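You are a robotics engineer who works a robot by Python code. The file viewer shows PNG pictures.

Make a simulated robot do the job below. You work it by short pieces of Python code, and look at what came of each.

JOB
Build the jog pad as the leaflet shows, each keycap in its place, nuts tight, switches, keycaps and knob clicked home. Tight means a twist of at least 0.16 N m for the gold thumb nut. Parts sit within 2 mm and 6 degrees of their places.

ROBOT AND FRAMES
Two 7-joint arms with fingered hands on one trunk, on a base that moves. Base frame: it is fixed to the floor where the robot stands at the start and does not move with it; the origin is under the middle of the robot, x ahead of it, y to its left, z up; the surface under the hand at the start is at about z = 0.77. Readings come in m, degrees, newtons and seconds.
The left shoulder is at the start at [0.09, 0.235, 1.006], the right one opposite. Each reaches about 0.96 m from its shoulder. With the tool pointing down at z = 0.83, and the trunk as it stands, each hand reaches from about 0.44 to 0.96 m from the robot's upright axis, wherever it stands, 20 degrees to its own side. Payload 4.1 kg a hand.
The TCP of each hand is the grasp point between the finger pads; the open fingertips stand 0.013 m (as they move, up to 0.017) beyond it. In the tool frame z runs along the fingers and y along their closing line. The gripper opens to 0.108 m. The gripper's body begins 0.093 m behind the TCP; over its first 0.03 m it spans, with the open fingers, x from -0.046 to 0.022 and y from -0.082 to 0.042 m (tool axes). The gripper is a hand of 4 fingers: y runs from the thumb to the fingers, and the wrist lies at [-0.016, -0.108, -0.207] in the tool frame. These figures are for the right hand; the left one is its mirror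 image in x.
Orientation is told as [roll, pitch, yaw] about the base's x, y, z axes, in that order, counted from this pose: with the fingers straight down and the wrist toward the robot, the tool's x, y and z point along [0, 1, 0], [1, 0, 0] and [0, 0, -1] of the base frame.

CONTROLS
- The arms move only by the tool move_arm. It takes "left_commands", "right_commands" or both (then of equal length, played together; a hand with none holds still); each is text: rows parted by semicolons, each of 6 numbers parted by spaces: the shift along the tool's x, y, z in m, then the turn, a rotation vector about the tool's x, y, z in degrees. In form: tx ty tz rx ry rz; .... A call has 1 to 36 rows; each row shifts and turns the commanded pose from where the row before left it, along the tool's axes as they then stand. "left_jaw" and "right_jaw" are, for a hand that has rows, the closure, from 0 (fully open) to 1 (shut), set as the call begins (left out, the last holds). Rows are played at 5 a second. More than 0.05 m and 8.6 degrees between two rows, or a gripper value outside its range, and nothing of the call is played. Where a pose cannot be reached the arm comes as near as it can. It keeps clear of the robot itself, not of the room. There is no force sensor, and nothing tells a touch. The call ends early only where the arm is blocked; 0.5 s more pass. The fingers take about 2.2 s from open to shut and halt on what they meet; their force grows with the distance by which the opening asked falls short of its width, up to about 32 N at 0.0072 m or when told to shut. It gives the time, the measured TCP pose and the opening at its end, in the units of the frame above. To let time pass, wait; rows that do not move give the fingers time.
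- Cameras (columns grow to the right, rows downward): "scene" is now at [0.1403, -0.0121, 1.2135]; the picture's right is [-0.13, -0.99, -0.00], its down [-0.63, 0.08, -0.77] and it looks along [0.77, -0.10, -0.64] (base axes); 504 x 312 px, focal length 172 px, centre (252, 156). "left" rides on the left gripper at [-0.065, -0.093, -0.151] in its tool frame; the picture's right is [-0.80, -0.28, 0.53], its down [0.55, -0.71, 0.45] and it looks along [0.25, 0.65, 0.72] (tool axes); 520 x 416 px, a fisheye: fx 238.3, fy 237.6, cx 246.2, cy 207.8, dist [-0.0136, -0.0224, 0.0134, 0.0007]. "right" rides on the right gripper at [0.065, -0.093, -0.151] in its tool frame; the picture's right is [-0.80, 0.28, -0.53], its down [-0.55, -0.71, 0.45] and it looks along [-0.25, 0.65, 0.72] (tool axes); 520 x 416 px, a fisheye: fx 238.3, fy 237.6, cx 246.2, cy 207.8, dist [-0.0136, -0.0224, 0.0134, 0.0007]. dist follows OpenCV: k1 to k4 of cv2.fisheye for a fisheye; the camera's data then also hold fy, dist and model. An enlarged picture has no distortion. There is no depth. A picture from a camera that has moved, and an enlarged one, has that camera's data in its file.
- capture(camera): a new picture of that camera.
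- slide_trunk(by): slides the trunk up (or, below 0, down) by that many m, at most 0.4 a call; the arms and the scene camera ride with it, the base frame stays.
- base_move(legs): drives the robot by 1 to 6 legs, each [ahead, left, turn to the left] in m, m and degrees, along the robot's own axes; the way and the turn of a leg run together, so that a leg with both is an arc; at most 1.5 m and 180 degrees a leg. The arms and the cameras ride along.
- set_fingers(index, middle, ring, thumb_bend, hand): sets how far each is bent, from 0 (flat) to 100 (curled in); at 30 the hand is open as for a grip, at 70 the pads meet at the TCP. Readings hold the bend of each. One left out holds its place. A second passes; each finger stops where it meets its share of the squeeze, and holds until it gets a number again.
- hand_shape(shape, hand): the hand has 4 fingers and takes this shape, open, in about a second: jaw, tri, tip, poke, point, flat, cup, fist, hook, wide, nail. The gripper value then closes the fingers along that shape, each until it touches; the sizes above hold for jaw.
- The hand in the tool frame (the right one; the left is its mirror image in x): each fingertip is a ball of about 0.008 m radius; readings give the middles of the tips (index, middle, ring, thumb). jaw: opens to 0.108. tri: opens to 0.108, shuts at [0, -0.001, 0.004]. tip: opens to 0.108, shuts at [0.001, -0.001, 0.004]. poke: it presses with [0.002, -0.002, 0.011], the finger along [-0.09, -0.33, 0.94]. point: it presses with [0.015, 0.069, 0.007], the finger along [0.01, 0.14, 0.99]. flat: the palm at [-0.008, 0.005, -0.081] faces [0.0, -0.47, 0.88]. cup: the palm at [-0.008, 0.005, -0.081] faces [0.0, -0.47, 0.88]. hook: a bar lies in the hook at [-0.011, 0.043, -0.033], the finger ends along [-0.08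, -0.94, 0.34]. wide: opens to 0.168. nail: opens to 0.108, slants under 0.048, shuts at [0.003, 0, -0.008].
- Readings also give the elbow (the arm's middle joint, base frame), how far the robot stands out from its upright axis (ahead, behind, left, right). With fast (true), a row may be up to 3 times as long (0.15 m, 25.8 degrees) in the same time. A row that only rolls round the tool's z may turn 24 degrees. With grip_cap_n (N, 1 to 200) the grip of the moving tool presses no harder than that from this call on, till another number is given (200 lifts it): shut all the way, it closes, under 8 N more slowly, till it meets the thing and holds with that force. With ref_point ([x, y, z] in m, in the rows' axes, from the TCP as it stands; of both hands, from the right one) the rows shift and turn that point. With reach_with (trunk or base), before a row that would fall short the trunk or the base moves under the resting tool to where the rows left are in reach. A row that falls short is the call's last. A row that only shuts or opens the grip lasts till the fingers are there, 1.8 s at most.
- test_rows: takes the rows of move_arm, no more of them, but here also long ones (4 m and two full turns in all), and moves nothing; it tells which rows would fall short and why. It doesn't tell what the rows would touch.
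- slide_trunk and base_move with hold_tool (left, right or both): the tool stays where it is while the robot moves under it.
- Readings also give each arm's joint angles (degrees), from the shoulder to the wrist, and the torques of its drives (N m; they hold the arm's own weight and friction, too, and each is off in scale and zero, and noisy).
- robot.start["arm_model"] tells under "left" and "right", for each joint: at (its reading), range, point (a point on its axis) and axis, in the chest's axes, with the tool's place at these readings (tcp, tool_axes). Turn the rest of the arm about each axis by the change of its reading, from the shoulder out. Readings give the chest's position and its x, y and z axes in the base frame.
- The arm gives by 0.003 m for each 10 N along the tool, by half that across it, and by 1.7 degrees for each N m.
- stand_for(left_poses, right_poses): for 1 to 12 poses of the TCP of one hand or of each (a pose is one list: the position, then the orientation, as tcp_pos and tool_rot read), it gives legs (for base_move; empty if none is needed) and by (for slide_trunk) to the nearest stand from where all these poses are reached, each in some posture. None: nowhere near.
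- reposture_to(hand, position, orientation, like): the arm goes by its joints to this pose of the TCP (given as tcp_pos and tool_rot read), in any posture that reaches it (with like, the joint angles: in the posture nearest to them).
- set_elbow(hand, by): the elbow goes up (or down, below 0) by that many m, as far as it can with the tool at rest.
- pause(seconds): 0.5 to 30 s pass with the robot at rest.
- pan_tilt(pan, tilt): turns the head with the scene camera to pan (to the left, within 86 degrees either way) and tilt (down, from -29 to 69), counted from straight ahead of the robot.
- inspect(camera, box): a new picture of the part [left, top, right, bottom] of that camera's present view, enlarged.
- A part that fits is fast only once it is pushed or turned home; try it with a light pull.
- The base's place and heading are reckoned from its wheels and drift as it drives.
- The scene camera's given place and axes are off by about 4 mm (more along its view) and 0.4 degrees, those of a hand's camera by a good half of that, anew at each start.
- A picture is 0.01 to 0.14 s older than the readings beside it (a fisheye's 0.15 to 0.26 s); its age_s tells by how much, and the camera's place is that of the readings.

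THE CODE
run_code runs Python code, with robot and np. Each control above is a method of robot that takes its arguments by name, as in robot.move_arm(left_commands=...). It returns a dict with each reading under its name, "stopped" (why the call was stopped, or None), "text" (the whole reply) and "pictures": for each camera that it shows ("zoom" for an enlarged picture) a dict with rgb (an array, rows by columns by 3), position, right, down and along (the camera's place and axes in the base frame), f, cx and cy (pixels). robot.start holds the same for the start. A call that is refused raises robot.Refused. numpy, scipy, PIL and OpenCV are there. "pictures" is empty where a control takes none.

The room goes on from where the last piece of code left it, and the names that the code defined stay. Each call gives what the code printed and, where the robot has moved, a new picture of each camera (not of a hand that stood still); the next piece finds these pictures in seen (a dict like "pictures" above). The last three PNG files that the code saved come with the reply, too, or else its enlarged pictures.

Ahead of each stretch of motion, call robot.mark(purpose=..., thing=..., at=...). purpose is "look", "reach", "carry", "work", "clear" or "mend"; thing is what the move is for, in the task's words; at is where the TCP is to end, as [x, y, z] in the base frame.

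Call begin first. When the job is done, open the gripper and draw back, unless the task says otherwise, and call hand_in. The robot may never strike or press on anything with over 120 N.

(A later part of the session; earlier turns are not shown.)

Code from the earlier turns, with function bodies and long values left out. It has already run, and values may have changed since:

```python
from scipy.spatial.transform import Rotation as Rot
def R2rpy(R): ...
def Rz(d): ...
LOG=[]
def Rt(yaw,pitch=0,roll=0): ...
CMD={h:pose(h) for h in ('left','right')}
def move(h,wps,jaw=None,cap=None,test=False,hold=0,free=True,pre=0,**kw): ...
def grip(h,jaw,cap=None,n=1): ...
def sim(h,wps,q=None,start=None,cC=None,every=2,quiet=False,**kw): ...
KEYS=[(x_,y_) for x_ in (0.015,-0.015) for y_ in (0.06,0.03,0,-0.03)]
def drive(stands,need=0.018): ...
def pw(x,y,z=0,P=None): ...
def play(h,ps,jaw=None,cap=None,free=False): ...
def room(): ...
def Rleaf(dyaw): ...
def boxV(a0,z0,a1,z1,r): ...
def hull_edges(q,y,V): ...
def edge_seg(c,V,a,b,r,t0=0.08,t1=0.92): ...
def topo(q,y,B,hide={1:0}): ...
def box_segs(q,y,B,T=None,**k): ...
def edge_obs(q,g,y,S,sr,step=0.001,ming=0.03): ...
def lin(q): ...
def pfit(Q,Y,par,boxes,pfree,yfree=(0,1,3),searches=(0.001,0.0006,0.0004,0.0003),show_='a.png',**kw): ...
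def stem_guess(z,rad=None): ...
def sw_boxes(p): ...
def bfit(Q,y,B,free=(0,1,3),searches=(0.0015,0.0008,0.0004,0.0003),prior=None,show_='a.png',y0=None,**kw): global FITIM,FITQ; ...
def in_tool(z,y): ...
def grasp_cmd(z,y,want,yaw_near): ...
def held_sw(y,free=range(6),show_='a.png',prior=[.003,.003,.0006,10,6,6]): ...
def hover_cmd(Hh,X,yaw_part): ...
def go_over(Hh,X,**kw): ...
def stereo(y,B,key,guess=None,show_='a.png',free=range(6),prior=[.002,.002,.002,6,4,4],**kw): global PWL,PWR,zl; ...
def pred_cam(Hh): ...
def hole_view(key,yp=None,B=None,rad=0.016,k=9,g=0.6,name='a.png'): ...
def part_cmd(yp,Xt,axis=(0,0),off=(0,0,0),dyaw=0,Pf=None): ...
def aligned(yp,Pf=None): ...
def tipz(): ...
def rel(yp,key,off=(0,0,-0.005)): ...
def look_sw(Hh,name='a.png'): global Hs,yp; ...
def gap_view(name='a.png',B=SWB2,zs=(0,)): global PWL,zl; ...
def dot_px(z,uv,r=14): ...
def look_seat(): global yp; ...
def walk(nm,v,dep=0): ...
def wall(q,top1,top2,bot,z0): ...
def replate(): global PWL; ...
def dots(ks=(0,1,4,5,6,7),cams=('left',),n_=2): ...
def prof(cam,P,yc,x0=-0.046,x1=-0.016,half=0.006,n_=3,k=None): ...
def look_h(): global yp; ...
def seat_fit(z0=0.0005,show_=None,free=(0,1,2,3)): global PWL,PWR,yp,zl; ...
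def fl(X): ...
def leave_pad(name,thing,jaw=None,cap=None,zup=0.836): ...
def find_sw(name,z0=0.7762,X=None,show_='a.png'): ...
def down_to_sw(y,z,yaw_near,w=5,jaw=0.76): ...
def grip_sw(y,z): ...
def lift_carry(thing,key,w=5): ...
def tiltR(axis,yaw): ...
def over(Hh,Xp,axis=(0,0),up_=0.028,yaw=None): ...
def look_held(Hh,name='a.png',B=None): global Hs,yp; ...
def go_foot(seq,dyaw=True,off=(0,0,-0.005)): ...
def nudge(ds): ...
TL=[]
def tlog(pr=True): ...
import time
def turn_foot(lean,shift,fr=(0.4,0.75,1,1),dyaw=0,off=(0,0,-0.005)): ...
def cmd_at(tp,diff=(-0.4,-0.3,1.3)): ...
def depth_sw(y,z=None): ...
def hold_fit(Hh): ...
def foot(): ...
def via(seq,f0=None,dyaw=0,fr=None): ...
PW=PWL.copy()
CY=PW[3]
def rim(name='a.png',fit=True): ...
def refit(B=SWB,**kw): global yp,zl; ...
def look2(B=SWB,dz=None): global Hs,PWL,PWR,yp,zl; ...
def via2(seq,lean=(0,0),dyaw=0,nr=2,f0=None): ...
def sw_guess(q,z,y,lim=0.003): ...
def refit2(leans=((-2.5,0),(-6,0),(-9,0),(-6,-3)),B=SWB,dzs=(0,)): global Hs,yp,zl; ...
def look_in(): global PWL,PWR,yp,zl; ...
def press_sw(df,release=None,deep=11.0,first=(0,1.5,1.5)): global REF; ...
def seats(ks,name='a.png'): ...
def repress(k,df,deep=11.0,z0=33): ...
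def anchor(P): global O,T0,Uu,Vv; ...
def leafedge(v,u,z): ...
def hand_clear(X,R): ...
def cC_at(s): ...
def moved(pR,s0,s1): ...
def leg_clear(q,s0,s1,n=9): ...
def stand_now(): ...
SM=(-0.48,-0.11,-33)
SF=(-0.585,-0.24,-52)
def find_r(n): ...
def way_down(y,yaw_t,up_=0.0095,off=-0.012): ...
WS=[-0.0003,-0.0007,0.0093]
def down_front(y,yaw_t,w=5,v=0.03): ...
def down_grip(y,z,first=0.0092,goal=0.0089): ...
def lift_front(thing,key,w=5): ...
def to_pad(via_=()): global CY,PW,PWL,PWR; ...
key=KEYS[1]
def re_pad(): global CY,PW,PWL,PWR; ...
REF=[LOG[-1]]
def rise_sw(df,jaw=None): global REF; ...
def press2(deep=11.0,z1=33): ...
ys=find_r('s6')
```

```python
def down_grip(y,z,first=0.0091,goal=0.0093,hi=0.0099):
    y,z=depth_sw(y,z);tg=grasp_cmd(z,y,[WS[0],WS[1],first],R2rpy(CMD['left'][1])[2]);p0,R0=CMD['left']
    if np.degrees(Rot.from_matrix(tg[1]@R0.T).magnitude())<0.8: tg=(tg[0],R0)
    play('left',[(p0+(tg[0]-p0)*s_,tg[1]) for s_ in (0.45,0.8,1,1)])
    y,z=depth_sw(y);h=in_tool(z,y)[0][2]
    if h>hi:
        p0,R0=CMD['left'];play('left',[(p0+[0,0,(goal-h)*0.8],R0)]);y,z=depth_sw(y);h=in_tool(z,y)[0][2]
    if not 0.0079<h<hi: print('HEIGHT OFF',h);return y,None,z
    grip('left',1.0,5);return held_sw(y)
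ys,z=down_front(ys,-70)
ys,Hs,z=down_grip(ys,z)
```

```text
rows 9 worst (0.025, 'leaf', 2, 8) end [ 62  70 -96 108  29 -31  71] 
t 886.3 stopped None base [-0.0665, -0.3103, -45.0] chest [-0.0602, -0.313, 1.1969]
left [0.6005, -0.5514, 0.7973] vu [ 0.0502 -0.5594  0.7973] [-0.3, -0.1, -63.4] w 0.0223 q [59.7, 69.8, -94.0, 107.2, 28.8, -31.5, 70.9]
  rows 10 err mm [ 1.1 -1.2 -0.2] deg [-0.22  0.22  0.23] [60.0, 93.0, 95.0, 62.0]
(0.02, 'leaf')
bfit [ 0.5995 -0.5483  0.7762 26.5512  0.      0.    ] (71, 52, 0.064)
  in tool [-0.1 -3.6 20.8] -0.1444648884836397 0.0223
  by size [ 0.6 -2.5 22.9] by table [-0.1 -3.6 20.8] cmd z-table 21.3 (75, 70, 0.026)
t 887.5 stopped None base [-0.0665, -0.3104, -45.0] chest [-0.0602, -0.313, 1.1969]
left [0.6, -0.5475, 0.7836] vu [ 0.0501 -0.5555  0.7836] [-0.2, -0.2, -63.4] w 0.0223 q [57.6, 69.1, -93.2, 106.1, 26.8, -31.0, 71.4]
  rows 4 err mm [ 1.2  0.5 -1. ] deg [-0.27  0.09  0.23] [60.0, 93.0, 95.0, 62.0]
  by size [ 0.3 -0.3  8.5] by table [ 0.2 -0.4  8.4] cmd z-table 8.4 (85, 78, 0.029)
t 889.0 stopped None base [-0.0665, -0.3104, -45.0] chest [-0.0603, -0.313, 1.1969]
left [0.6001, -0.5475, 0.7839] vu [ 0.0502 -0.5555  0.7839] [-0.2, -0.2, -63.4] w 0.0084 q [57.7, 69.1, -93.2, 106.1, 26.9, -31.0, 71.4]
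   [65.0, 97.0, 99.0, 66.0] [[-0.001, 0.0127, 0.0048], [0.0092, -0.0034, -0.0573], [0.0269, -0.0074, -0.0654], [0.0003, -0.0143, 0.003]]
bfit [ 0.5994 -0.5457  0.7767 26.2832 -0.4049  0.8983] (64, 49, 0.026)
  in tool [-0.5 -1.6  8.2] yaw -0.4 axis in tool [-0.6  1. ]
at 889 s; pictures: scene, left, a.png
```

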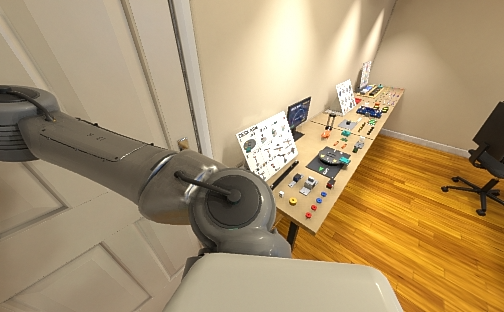

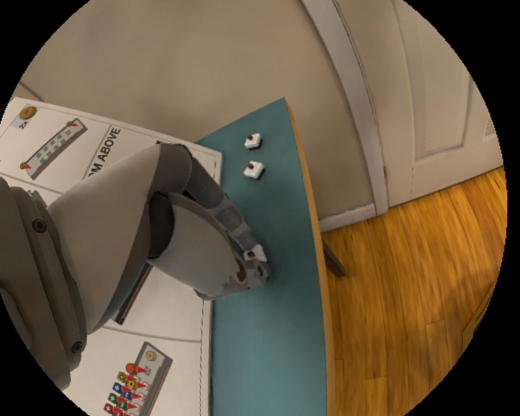

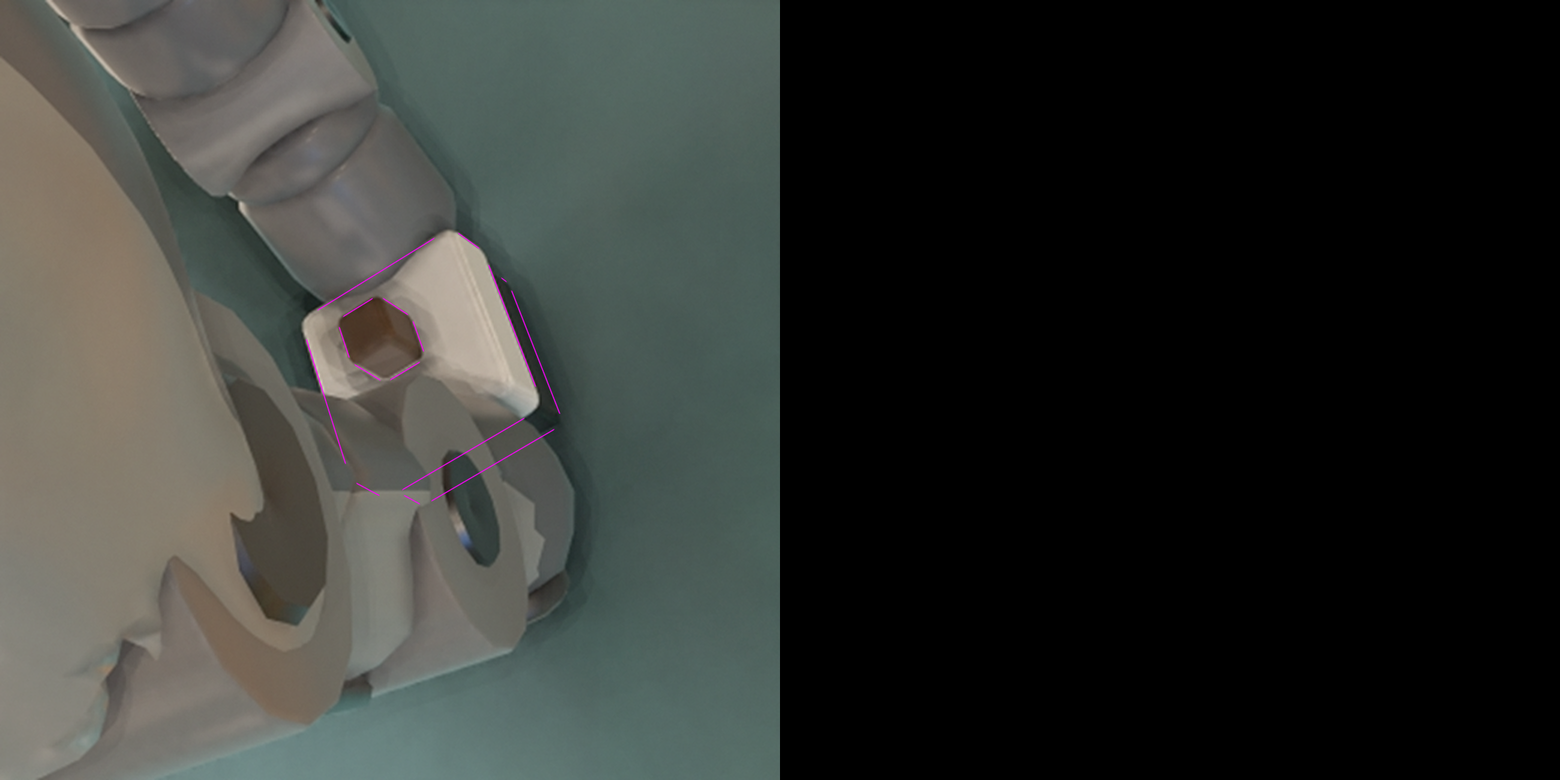

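```python
def over_t(Hh,Xp,lean,up_=0.028,off=(0,0,-0.005)):
    a=np.degrees(np.arctan2(Hh[1][0,0],Hh[1][1,0]));a=(a+45)%90-45;R=tiltR(lean,CY)@Rt(CY-90-a);X=pw(*Xp)-R@(Hh[0]+Hh[1]@off);w=[(X+[0,0,up_],R),(X,R)]
    sim('left',w,v=0.04,w=6,blend=0.02,quiet=True);move('left',w,v=0.04,w=6,blend=0.02,free=False,hold=1);print(room(),'yaw in tool %.1f'%a)
key=KEYS[5];lift_front('switch',key)
ys,Hs,z=held_sw(pred_cam(Hs),prior=[.003,.003,.001,10,6,6],show_=None)
assert 0.007<Hs[0][2]<0.0106
to_pad([SM]);re_pad()
ys,Hs,z=held_sw(pred_cam(Hs),prior=[.003,.003,.001,10,6,6],show_='b.png')
assert 0.007<Hs[0][2]<0.0106
over_t(Hs,[key[0]+0.0012,key[1]+0.0015,0.004],(-2.2,1.0));REF=[LOG[-1]]
look2()
```

```text
rows 9 worst (0.026, 'leaf', 2, 0) end [  84   94 -122  129   55  -12   25] 
t 892.0 stopped None base [-0.0665, -0.3103, -45.0] chest [-0.0607, -0.311, 1.1916]
left [0.5421, -0.4068, 0.8727] vu [ 0.0087 -0.4091  0.8727] [0.1, -0.4, -90.8] w 0.0088 q [86.2, 94.2, -125.4, 128.5, 51.9, -10.3, 26.9]
  rows 9 err mm [ 1.2 -0.2 -2.3] deg [-0.4  -0.09  0.2 ] [64.0, 99.0, 100.0, 65.0]
(0.108, 'leaf')
bfit [ 0.541  -0.406   0.865  -1.0264 -1.1427  3.1991] (65, 56, 0.02)
  in tool [-0.5 -1.7  8.2] yaw -0.2 axis in tool [-1.1  3.5]
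base clearance {'left': (0.031, 'leaf', 1, 0.9), 'right': (0.067, 'right', 0, 0.0)}
t 895.8 stopped None base [0.2795, -0.2365, -46.3] chest [0.2821, -0.2393, 1.1929]
left [0.882, -0.345, 0.8736] vu [ 0.3535 -0.3867  0.8736] [0.1, -0.1, -92.1] w 0.0088 q [86.9, 94.1, -126.1, 128.6, 52.8, -10.4, 26.3]
efit [ 0.9504 -0.5608  0.7882  9.1957  0.      0.    ] n 309 inl 288 med 0.088
anchor [ 0.4832 -0.0053  0.    ] 6.65
efit [ 0.9504 -0.5608  0.7882  9.1961  0.      0.    ] n 309 inl 288 med 0.088
moved [0. 0. 0. 0.]
anchor [ 0.4832 -0.0053  0.    ] 6.65
bfit [ 0.8819 -0.3445  0.8645 -5.4589 -0.0481 -0.4529] (66, 58, 0.036)
  in tool [-0.5 -1.5  8.8] yaw -3.4 axis in tool [-0.  -0.4]
rows 8 worst (0.04, 'leaf', 2, 0) end [  68   66 -101  104   36  -25   59] 
t 898.9 stopped None base [0.2794, -0.2364, -46.3] chest [0.2811, -0.2387, 1.1889]
left [0.9334, -0.5335, 0.8056] vu [ 0.386  -0.5768  0.8056] [2.0, -1.0, -77.3] w 0.0089 q [68.0, 66.3, -100.2, 103.7, 36.0, -24.4, 58.3]
  rows 9 err mm [ 1.3 -0.4 -0.3] deg [0.09 0.16 0.12] [65.0, 100.0, 100.0, 66.0]
(0.054, 'back') yaw in tool -3.4
  foot [1.59 0.54 5.75] yaw 3.4 axis [-2.5 -2. ] | mono [1.64 0.47 5.63] (52, 38, 0.031) right dx,dy [-0.02  0.17] dz 0.31 in tool [-0.2 -1.6  8.3]  n 145 inl 143 med 0.025
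  F [0. 0. 0.] tips [[-13.2, 15.8, 14.4], [-15.3, 42.7, 15.4]]
  tool in plate [-13.57  28.92  19.1 ] cmd [-13.76  30.28  17.85] diff [ 0.19 -1.36  1.24] PWL [ 1.24  0.73 -0.73] [ 9.06 -0.33 -0.2 ]
at 899 s; pictures: scene, right, left, b.png, a.png
```

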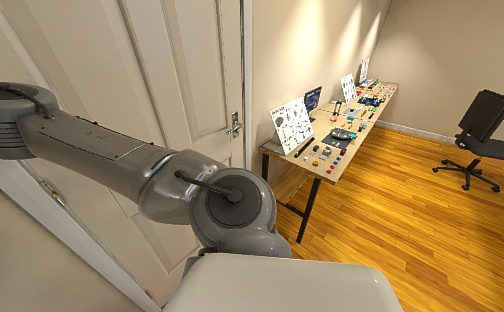

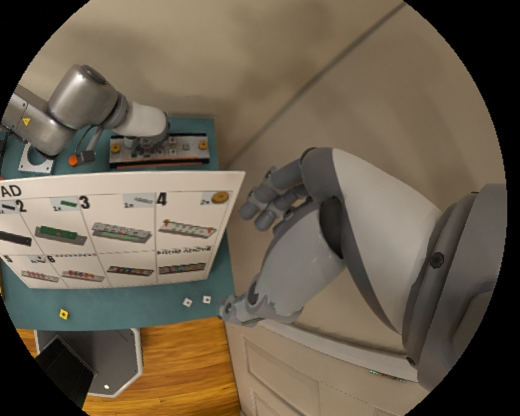

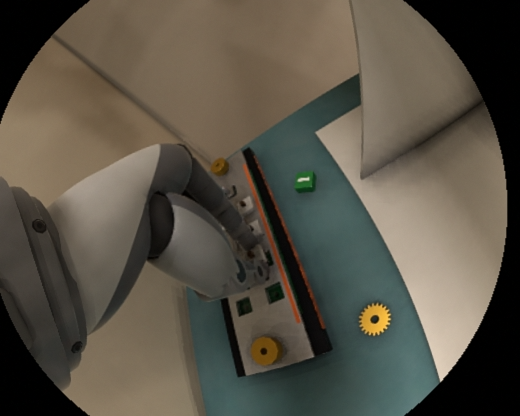

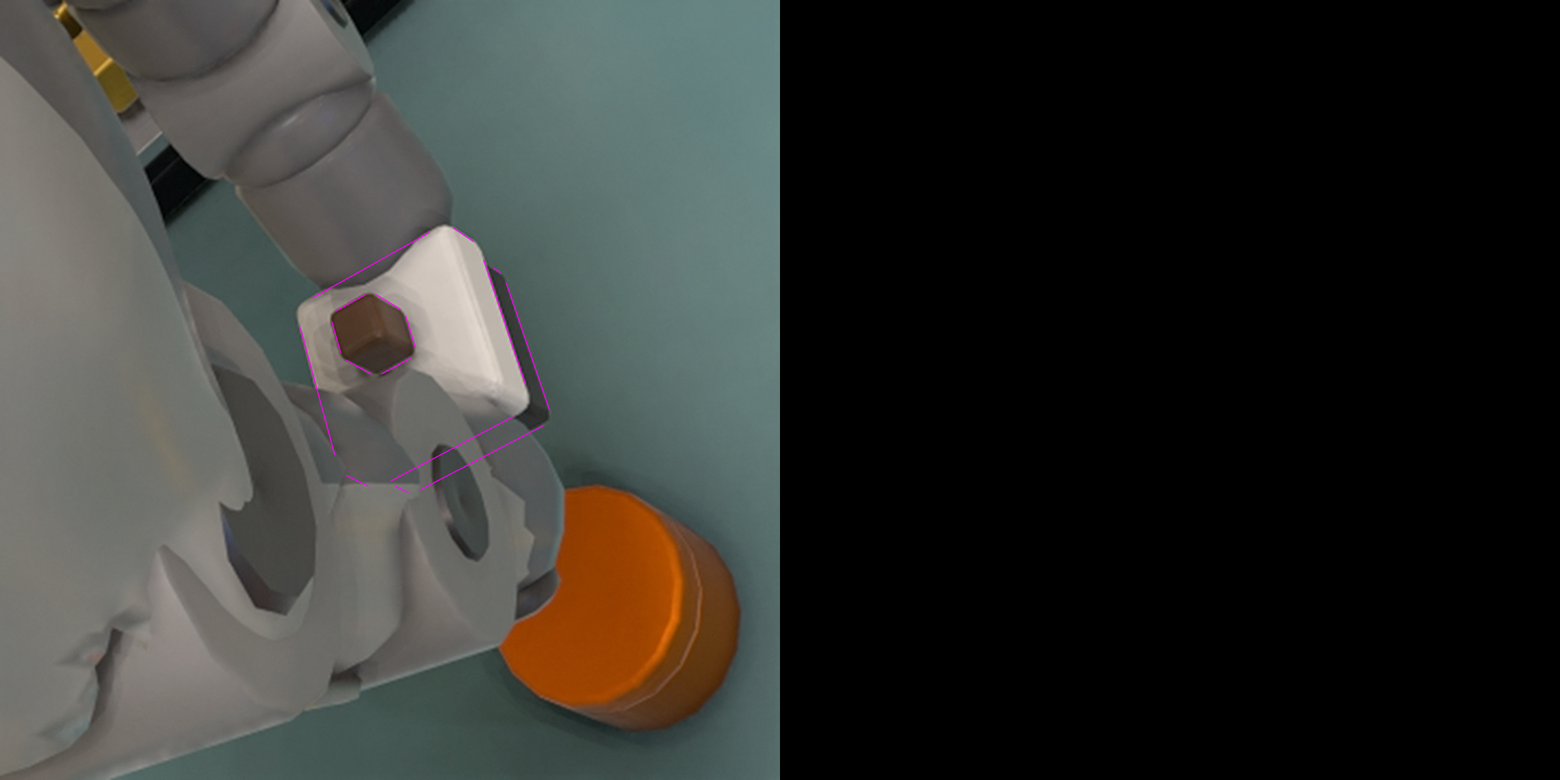

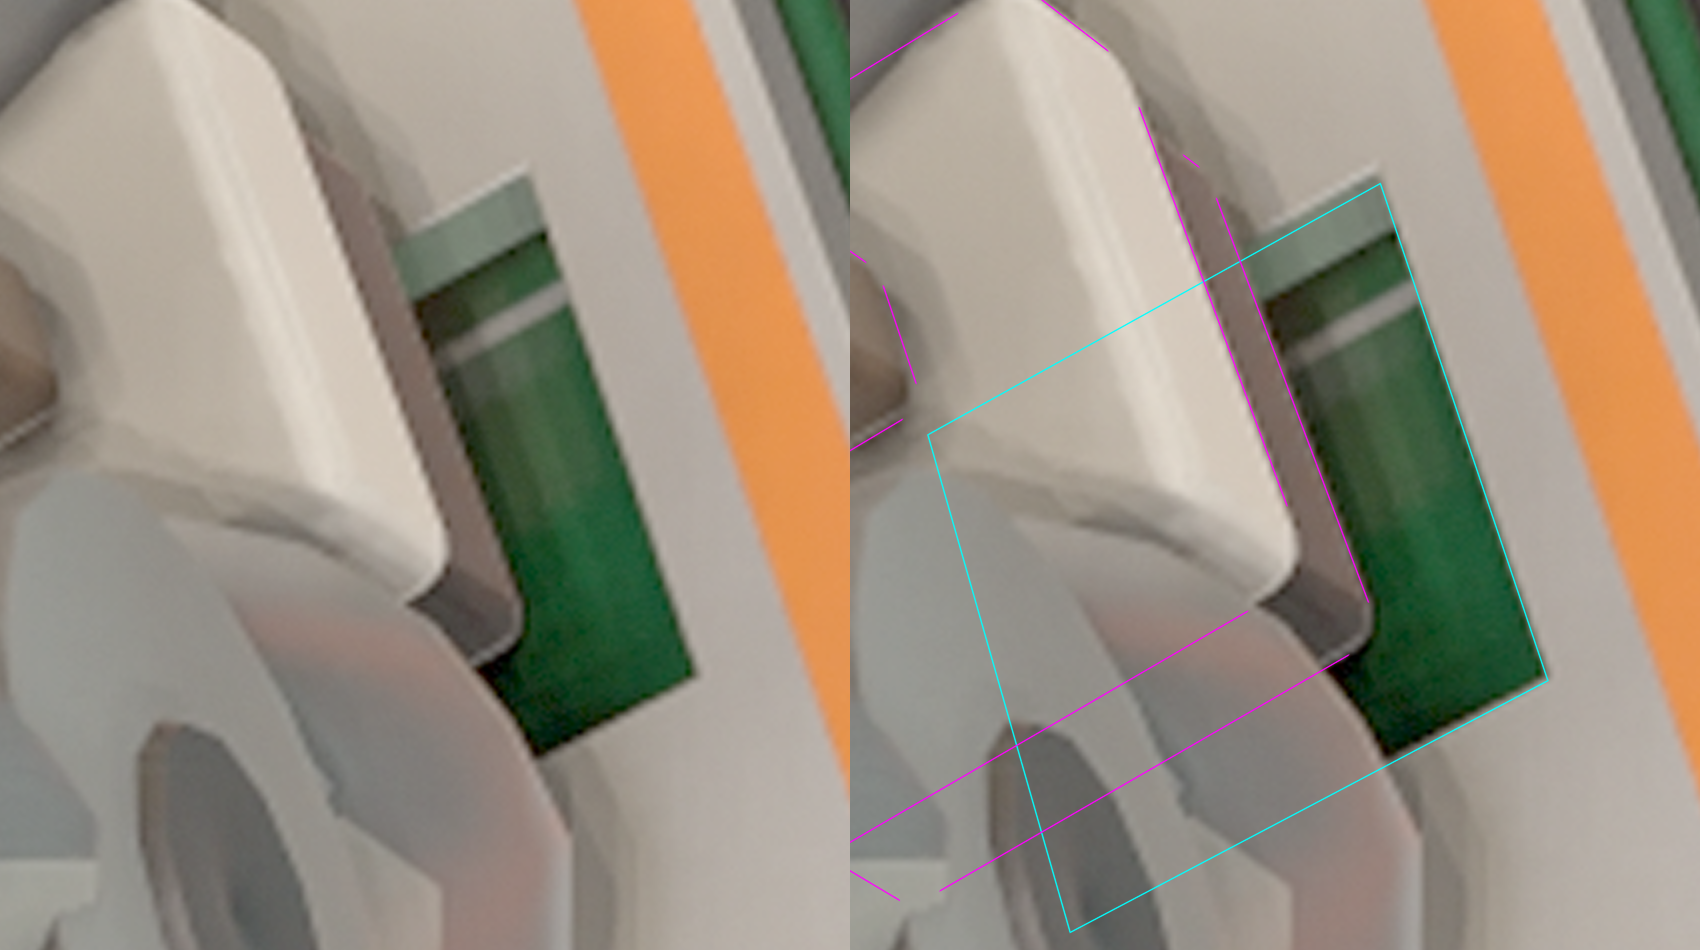

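```python
via2([(1.1,0.6,4.2),(0.6,0.7,2.4),(0.4,0.7,1.2)],dyaw=-3.3,nr=3)
look2()
```

```text
t 900.0 stopped None base [0.2794, -0.2364, -46.3] chest [0.2811, -0.2387, 1.1889]
left [0.9327, -0.5349, 0.802] vu [ 0.3851 -0.5781  0.802 ] [1.9, -1.1, -80.6] w 0.01 q [69.2, 66.0, -102.2, 102.8, 38.0, -21.2, 54.7]
  rows 3 err mm [ 1.9 -1.7  0.7] deg [-0.01  0.24  0.12] [65.0, 100.0, 100.0, 65.0]
  foot [-0.01  0.37  1.59] yaw -0.1 axis [-2.3 -1.1] | mono [-0.06  0.43  1.69] (51, 37, 0.022) right dx,dy [-0.23 -0.15] dz -0.26 in tool [-0.2 -1.6  8.5]  n 125 inl 125 med 0.023
  F [0.8 2.4 2.8] tips [[-15.6, 15.6, 10.4], [-16.2, 42.6, 11.4]]
  tool in plate [-15.25  28.77  15.15] cmd [-15.04  30.46  13.3 ] diff [-0.21 -1.69  1.84] PWL [ 0.58  1.75 -0.45] [ 8.81 -0.44 -0.13]
at 900 s; pictures: scene, left, a.png
```

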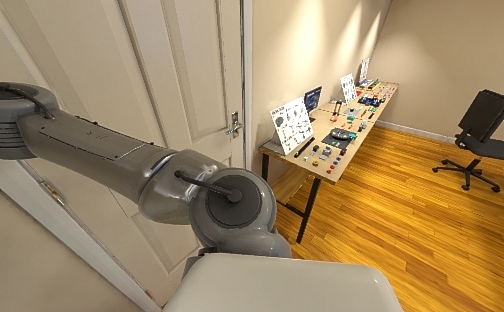

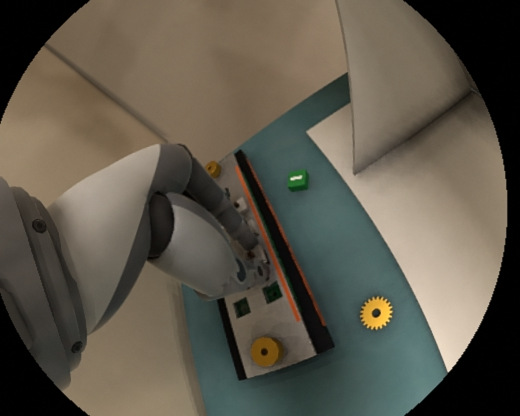

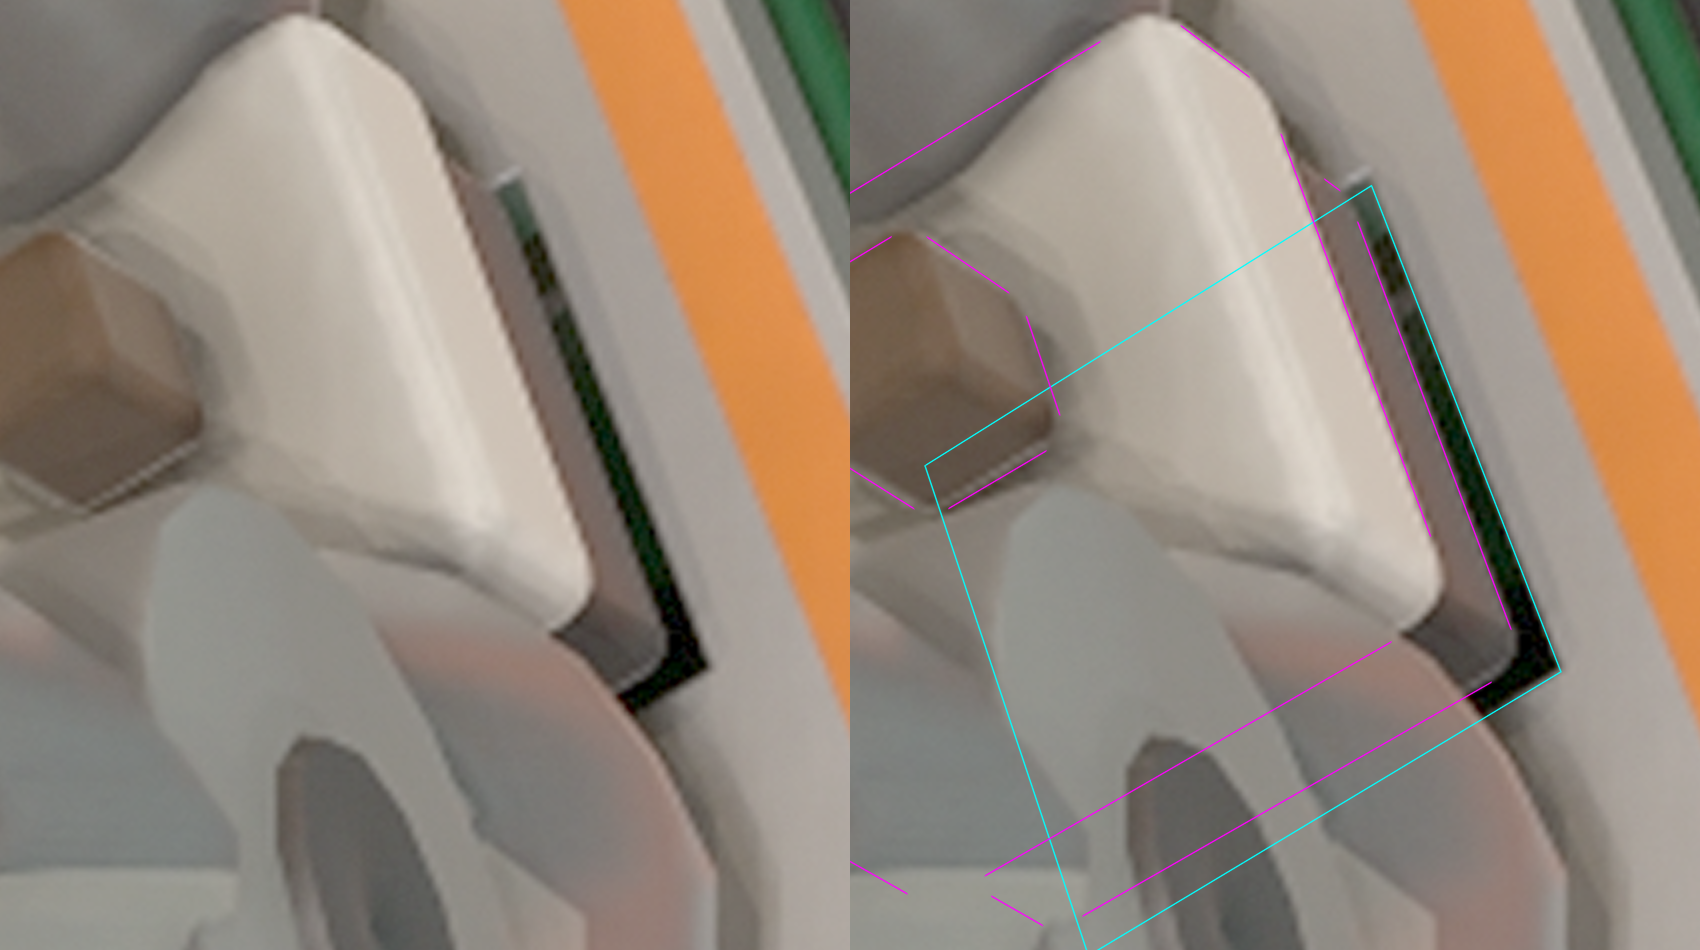

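```python
via([(0.4,0.6,0.7),(0.55,0.6,-0.1),(0.5,0.2,-0.6),(0.4,-0.3,-0.8),(0.2,-0.6,-1.0),(-0.2,-0.6,-1.1),(-0.5,-0.4,-1.4),(-0.4,-0.2,-1.8),(-0.1,-0.1,-2.1)])
look2()
```

```text
t 902.3 stopped None base [0.2794, -0.2364, -46.3] chest [0.2817, -0.2379, 1.1889]
left [0.9319, -0.5348, 0.8002] vu [ 0.3844 -0.5779  0.8002] [1.9, -1.1, -80.7] w 0.0112 q [69.0, 65.7, -102.2, 102.5, 38.0, -21.2, 54.6]
  rows 9 err mm [ 1.1 -1.2  2.6] deg [-0.01  0.24  0.02] [66.0, 100.0, 100.0, 66.0]
  foot [-0.56 -0.1   0.26] yaw -2.4 axis [-4.5  0.2] | mono [-0.56 -0.09  0.28] (64, 52, 0.034) right dx,dy [-0.15 -0.02] dz -0.03 in tool [-0.3 -1.4  8. ]  n 116 inl 116 med 0.028
  F [-0.8  1.8  6.4] tips [[-17.6, 15.8, 10.0], [-15.5, 43.7, 10.4]]
  tool in plate [-15.89  28.6   13.28] cmd [-15.13  29.99   9.62] diff [-0.76 -1.39  3.67] PWL [ 0.79 -0.16 -1.12] [ 9.06 -0.28 -0.11]
at 902 s; pictures: scene, a.png
```

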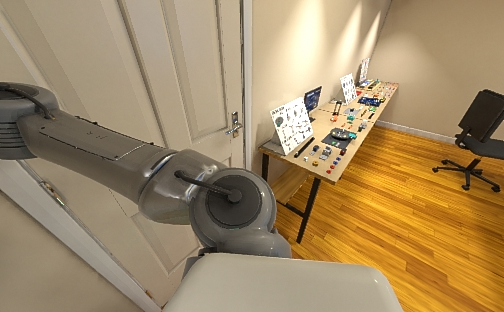

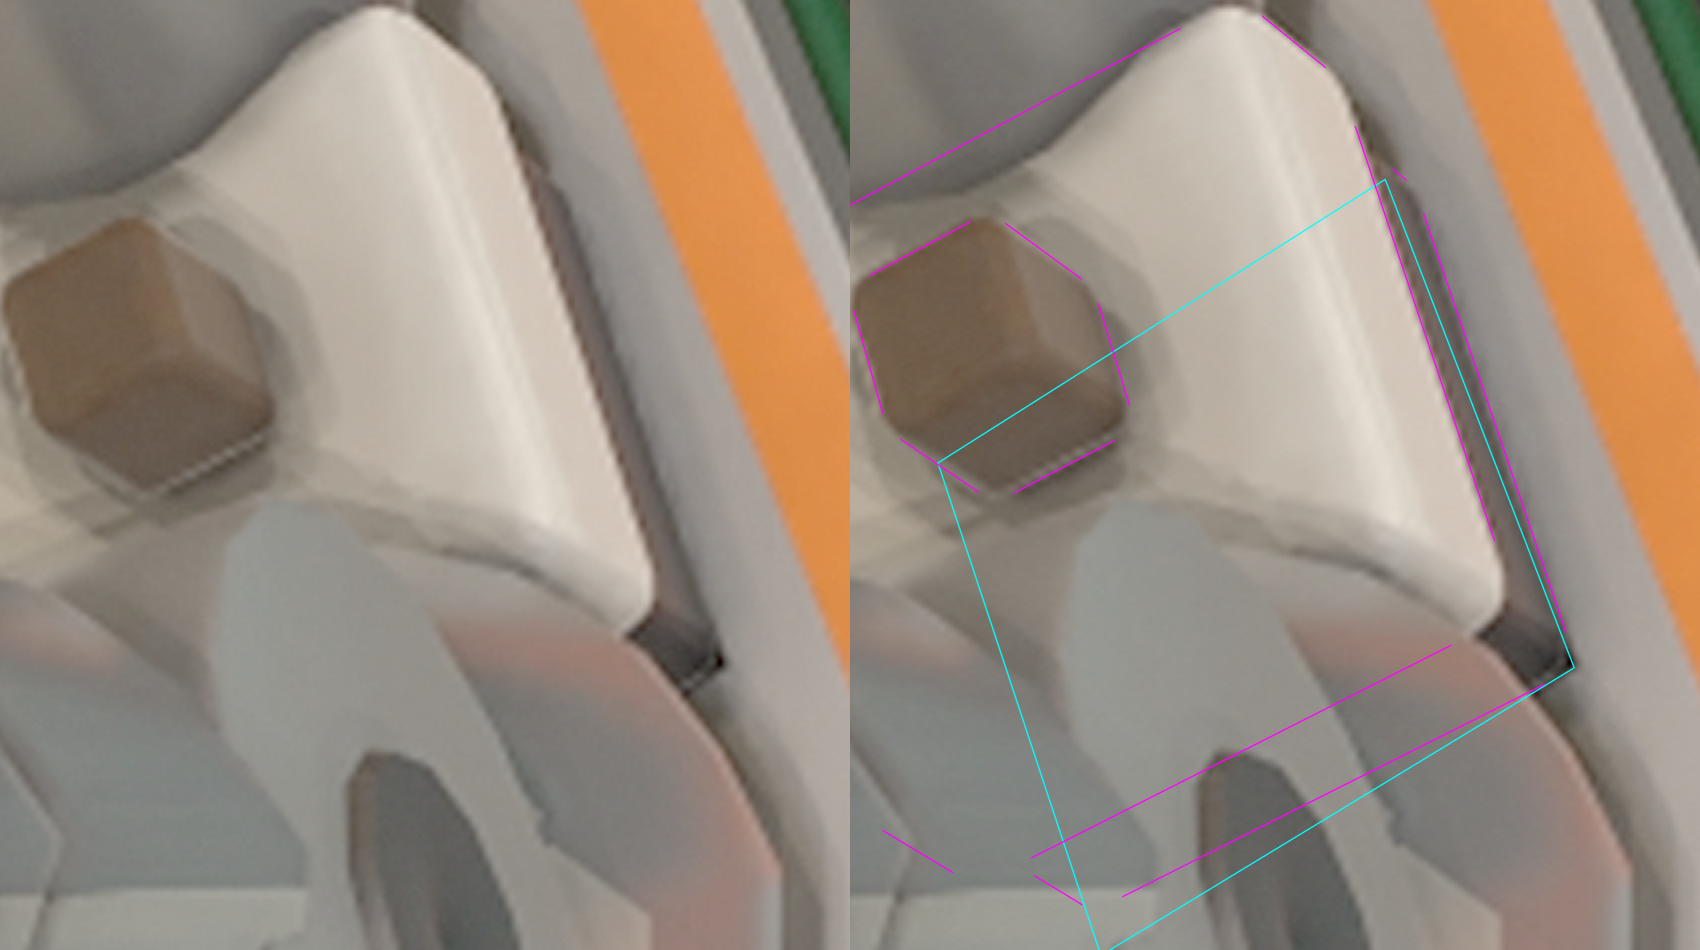

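```python
nudge([(0.3,0,1.2),(0.8,0,1.6),(1.2,0,1.4),(1.3,0,0.8),(1.2,0,0.3)])
look2()
```

```text
t 903.8 stopped None base [0.2794, -0.2364, -46.3] chest [0.2818, -0.238, 1.1889]
left [0.9319, -0.5342, 0.8] vu [ 0.3844 -0.5773  0.8   ] [1.9, -1.1, -80.6] w 0.0105 q [69.0, 65.8, -102.2, 102.5, 38.2, -21.1, 54.5]
  rows 5 err mm [-0.  -0.7  2.1] deg [-0.01  0.24  0.12] [65.0, 100.0, 100.0, 66.0]
  foot [-0.58  0.22  0.66] yaw -2.7 axis [0.2 1. ] | mono [-0.66  0.33  0.84] (65, 43, 0.053) right dx,dy [-0.25 -0.26] dz -0.46 in tool [-0.9 -1.2  7.9]  n 129 inl 129 med 0.026
  F [0.3 1.2 4.6] tips [[-16.6, 16.4, 10.3], [-15.0, 43.4, 10.5]]
  tool in plate [-14.89  29.2   13.63] cmd [-13.93  29.99   9.92] diff [-0.96 -0.79  3.7 ] PWL [ 0.64  1.63 -0.57] [ 9.02 -0.39 -0.22]
at 904 s; pictures: scene, a.png
```

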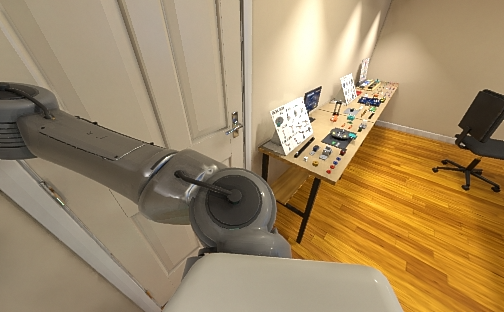

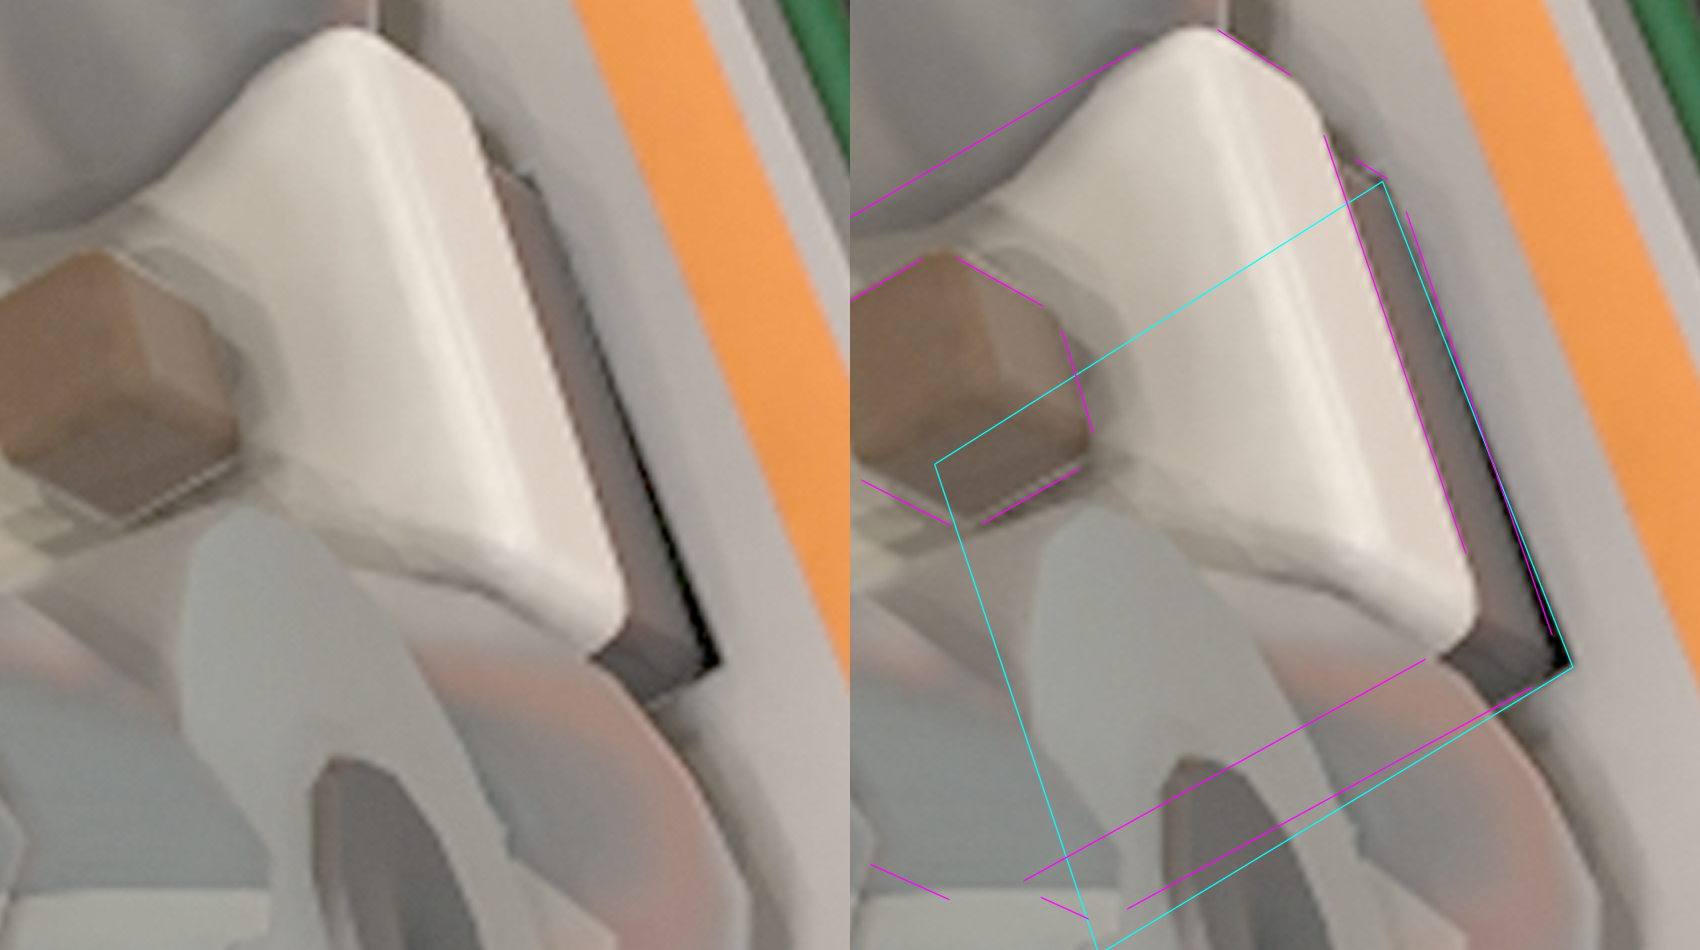

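```python
turn_foot((-2.0,0),(0.4,1.3,3.3),fr=(0.6,0.9,1,1),dyaw=1.8)
look2()
```

```text
t 904.7 stopped None base [0.2794, -0.2364, -46.3] chest [0.2822, -0.2382, 1.1888]
left [0.933, -0.5324, 0.8009] vu [ 0.3857 -0.5756  0.8009] [3.8, -1.2, -79.0] w 0.0093 q [67.2, 66.1, -99.8, 103.7, 34.2, -24.9, 57.1]
  rows 4 err mm [ 1.3 -0.2 -0.3] deg [-0.13  0.32 -0.04] [65.0, 100.0, 100.0, 67.0]
  foot [1.28 1.03 1.24] yaw -1.0 axis [-4.2  1. ] | mono [1.24 1.07 1.31] (50, 39, 0.023) right dx,dy [-0.19 -0.09] dz -0.16 in tool [-0.6 -1.1  8.3]  n 135 inl 135 med 0.024
  F [-0.3  0.2 -0.1] tips [[-15.2, 17.3, 11.3], [-14.5, 43.8, 10.2]]
  tool in plate [-13.92  30.13  14.61] cmd [-13.95  31.29  13.24] diff [ 0.03 -1.17  1.37] PWL [ 0.24  0.32 -1.75] [ 9.08 -0.41 -0.22]
at 905 s; pictures: scene, a.png
```

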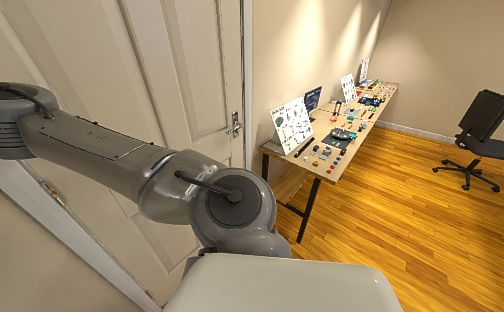

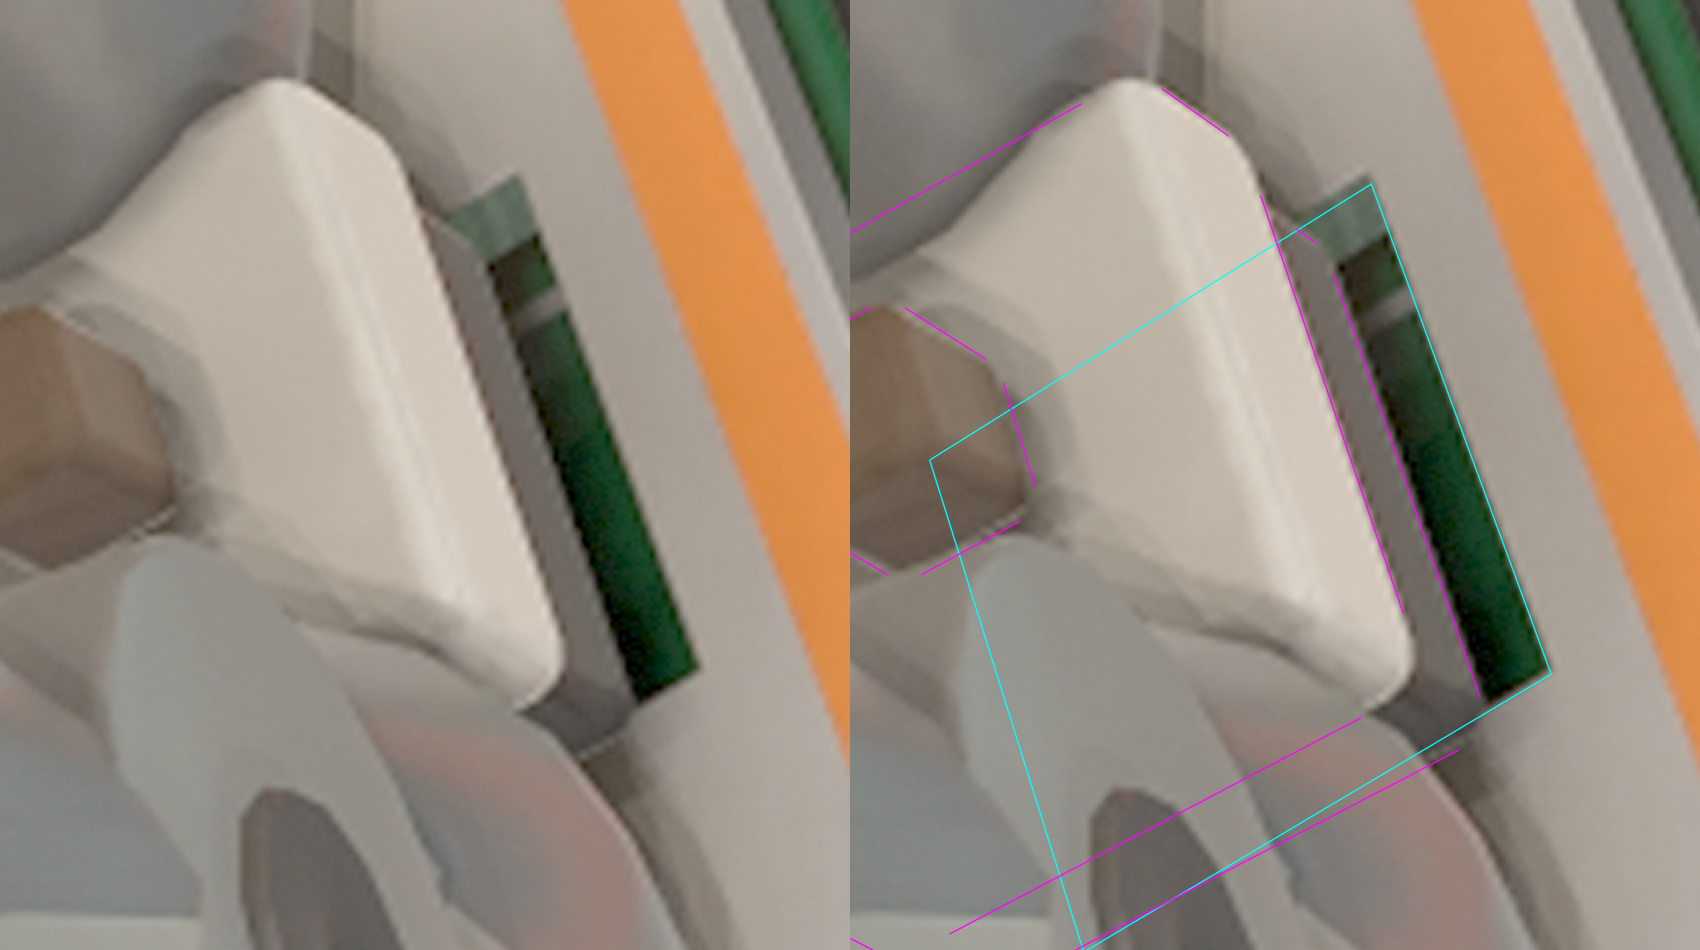

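```python
via2([(1.0,0.9,1.2),(0.8,0.8,1.1),(0.8,0.8,0.9)],lean=(0,-3.0),dyaw=0.8)
look2()
```

```text
t 905.4 stopped None base [0.2794, -0.2364, -46.3] chest [0.2831, -0.2395, 1.1894]
left [0.9334, -0.5339, 0.8021] vu [ 0.3859 -0.5772  0.8021] [4.3, 1.7, -77.9] w 0.0093 q [70.2, 64.9, -102.3, 103.7, 38.5, -27.4, 56.0]
  rows 3 err mm [ 2.  -0.7  1.3] deg [-0.15 -0.1   0.26] [65.0, 100.0, 100.0, 67.0]
  foot [0.98 1.25 1.6 ] yaw 0.5 axis [-4.8 -3.8] | mono [0.95 1.28 1.64] (52, 38, 0.024) right dx,dy [-0.01 -0.06] dz -0.11 in tool [-0.6 -1.7  8.2]  n 140 inl 138 med 0.029
  F [0.5 1.8 2.5] tips [[-15.3, 16.4, 11.0], [-15.0, 42.8, 10.9]]
  tool in plate [-14.28  29.07  14.78] cmd [-14.4   30.36  12.83] diff [ 0.12 -1.29  1.96] PWL [ 1.58  0.61 -0.4 ] [ 9.14 -0.37  0.47]
at 905 s; pictures: scene, a.png
```

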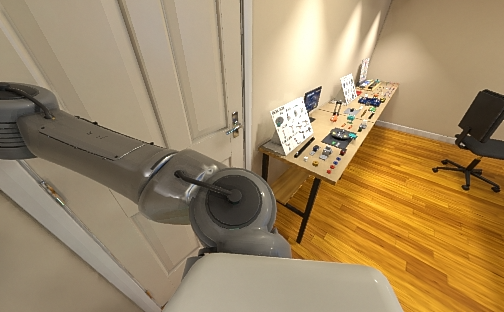

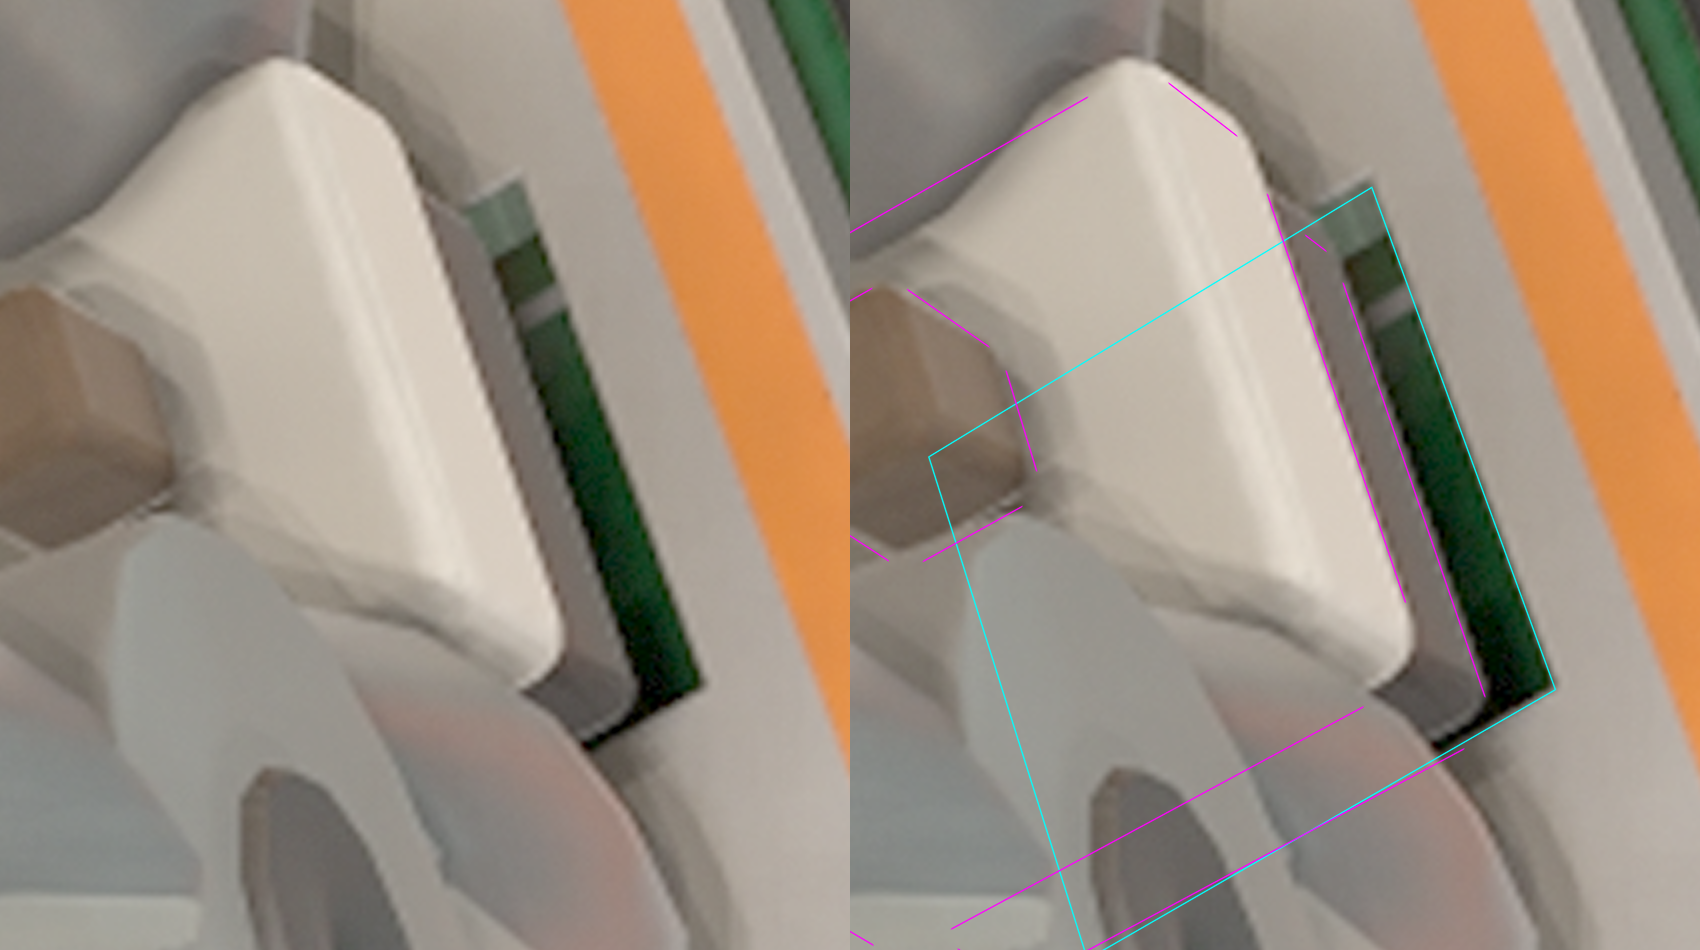

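```python
via([(0.9,0.6,0.6),(0.8,0.4,-0.3),(0.7,0,-0.7),(0.5,-0.4,-0.9),(0.1,-0.6,-1.1),(-0.4,-0.6,-1.2),(-0.7,-0.4,-1.5),(-0.4,-0.2,-1.9)],f0=(1.0,0.85,1.6))
look2()
```

```text
t 907.2 stopped None base [0.2794, -0.2364, -46.3] chest [0.2818, -0.2388, 1.1898]
left [0.9318, -0.5352, 0.8001] vu [ 0.3842 -0.5783  0.8001] [4.1, 1.8, -78.0] w 0.0093 q [70.3, 64.5, -102.3, 103.3, 39.0, -27.2, 55.8]
  rows 8 err mm [ 1.6 -0.8  2.8] deg [-0.09  0.12  0.17] [66.0, 100.0, 100.0, 66.0]
  foot [-0.42  0.02  0.19] yaw 1.0 axis [-2.2 -2.1] | mono [-0.36 -0.05  0.07] (62, 44, 0.04) right dx,dy [-0.19  0.15] dz 0.30 in tool [-0.3 -2.2  8.4]  n 128 inl 128 med 0.024
  F [-1.4  2.9  8. ] tips [[-16.0, 14.9, 8.7], [-16.8, 42.2, 9.9]]
  tool in plate [-15.73  27.31  13.53] cmd [-15.8   29.31   9.33] diff [ 0.07 -2.    4.2 ] PWL [ 0.89  0.3  -0.78] [ 9.07 -0.25 -0.06]
at 907 s; pictures: scene, a.png
```

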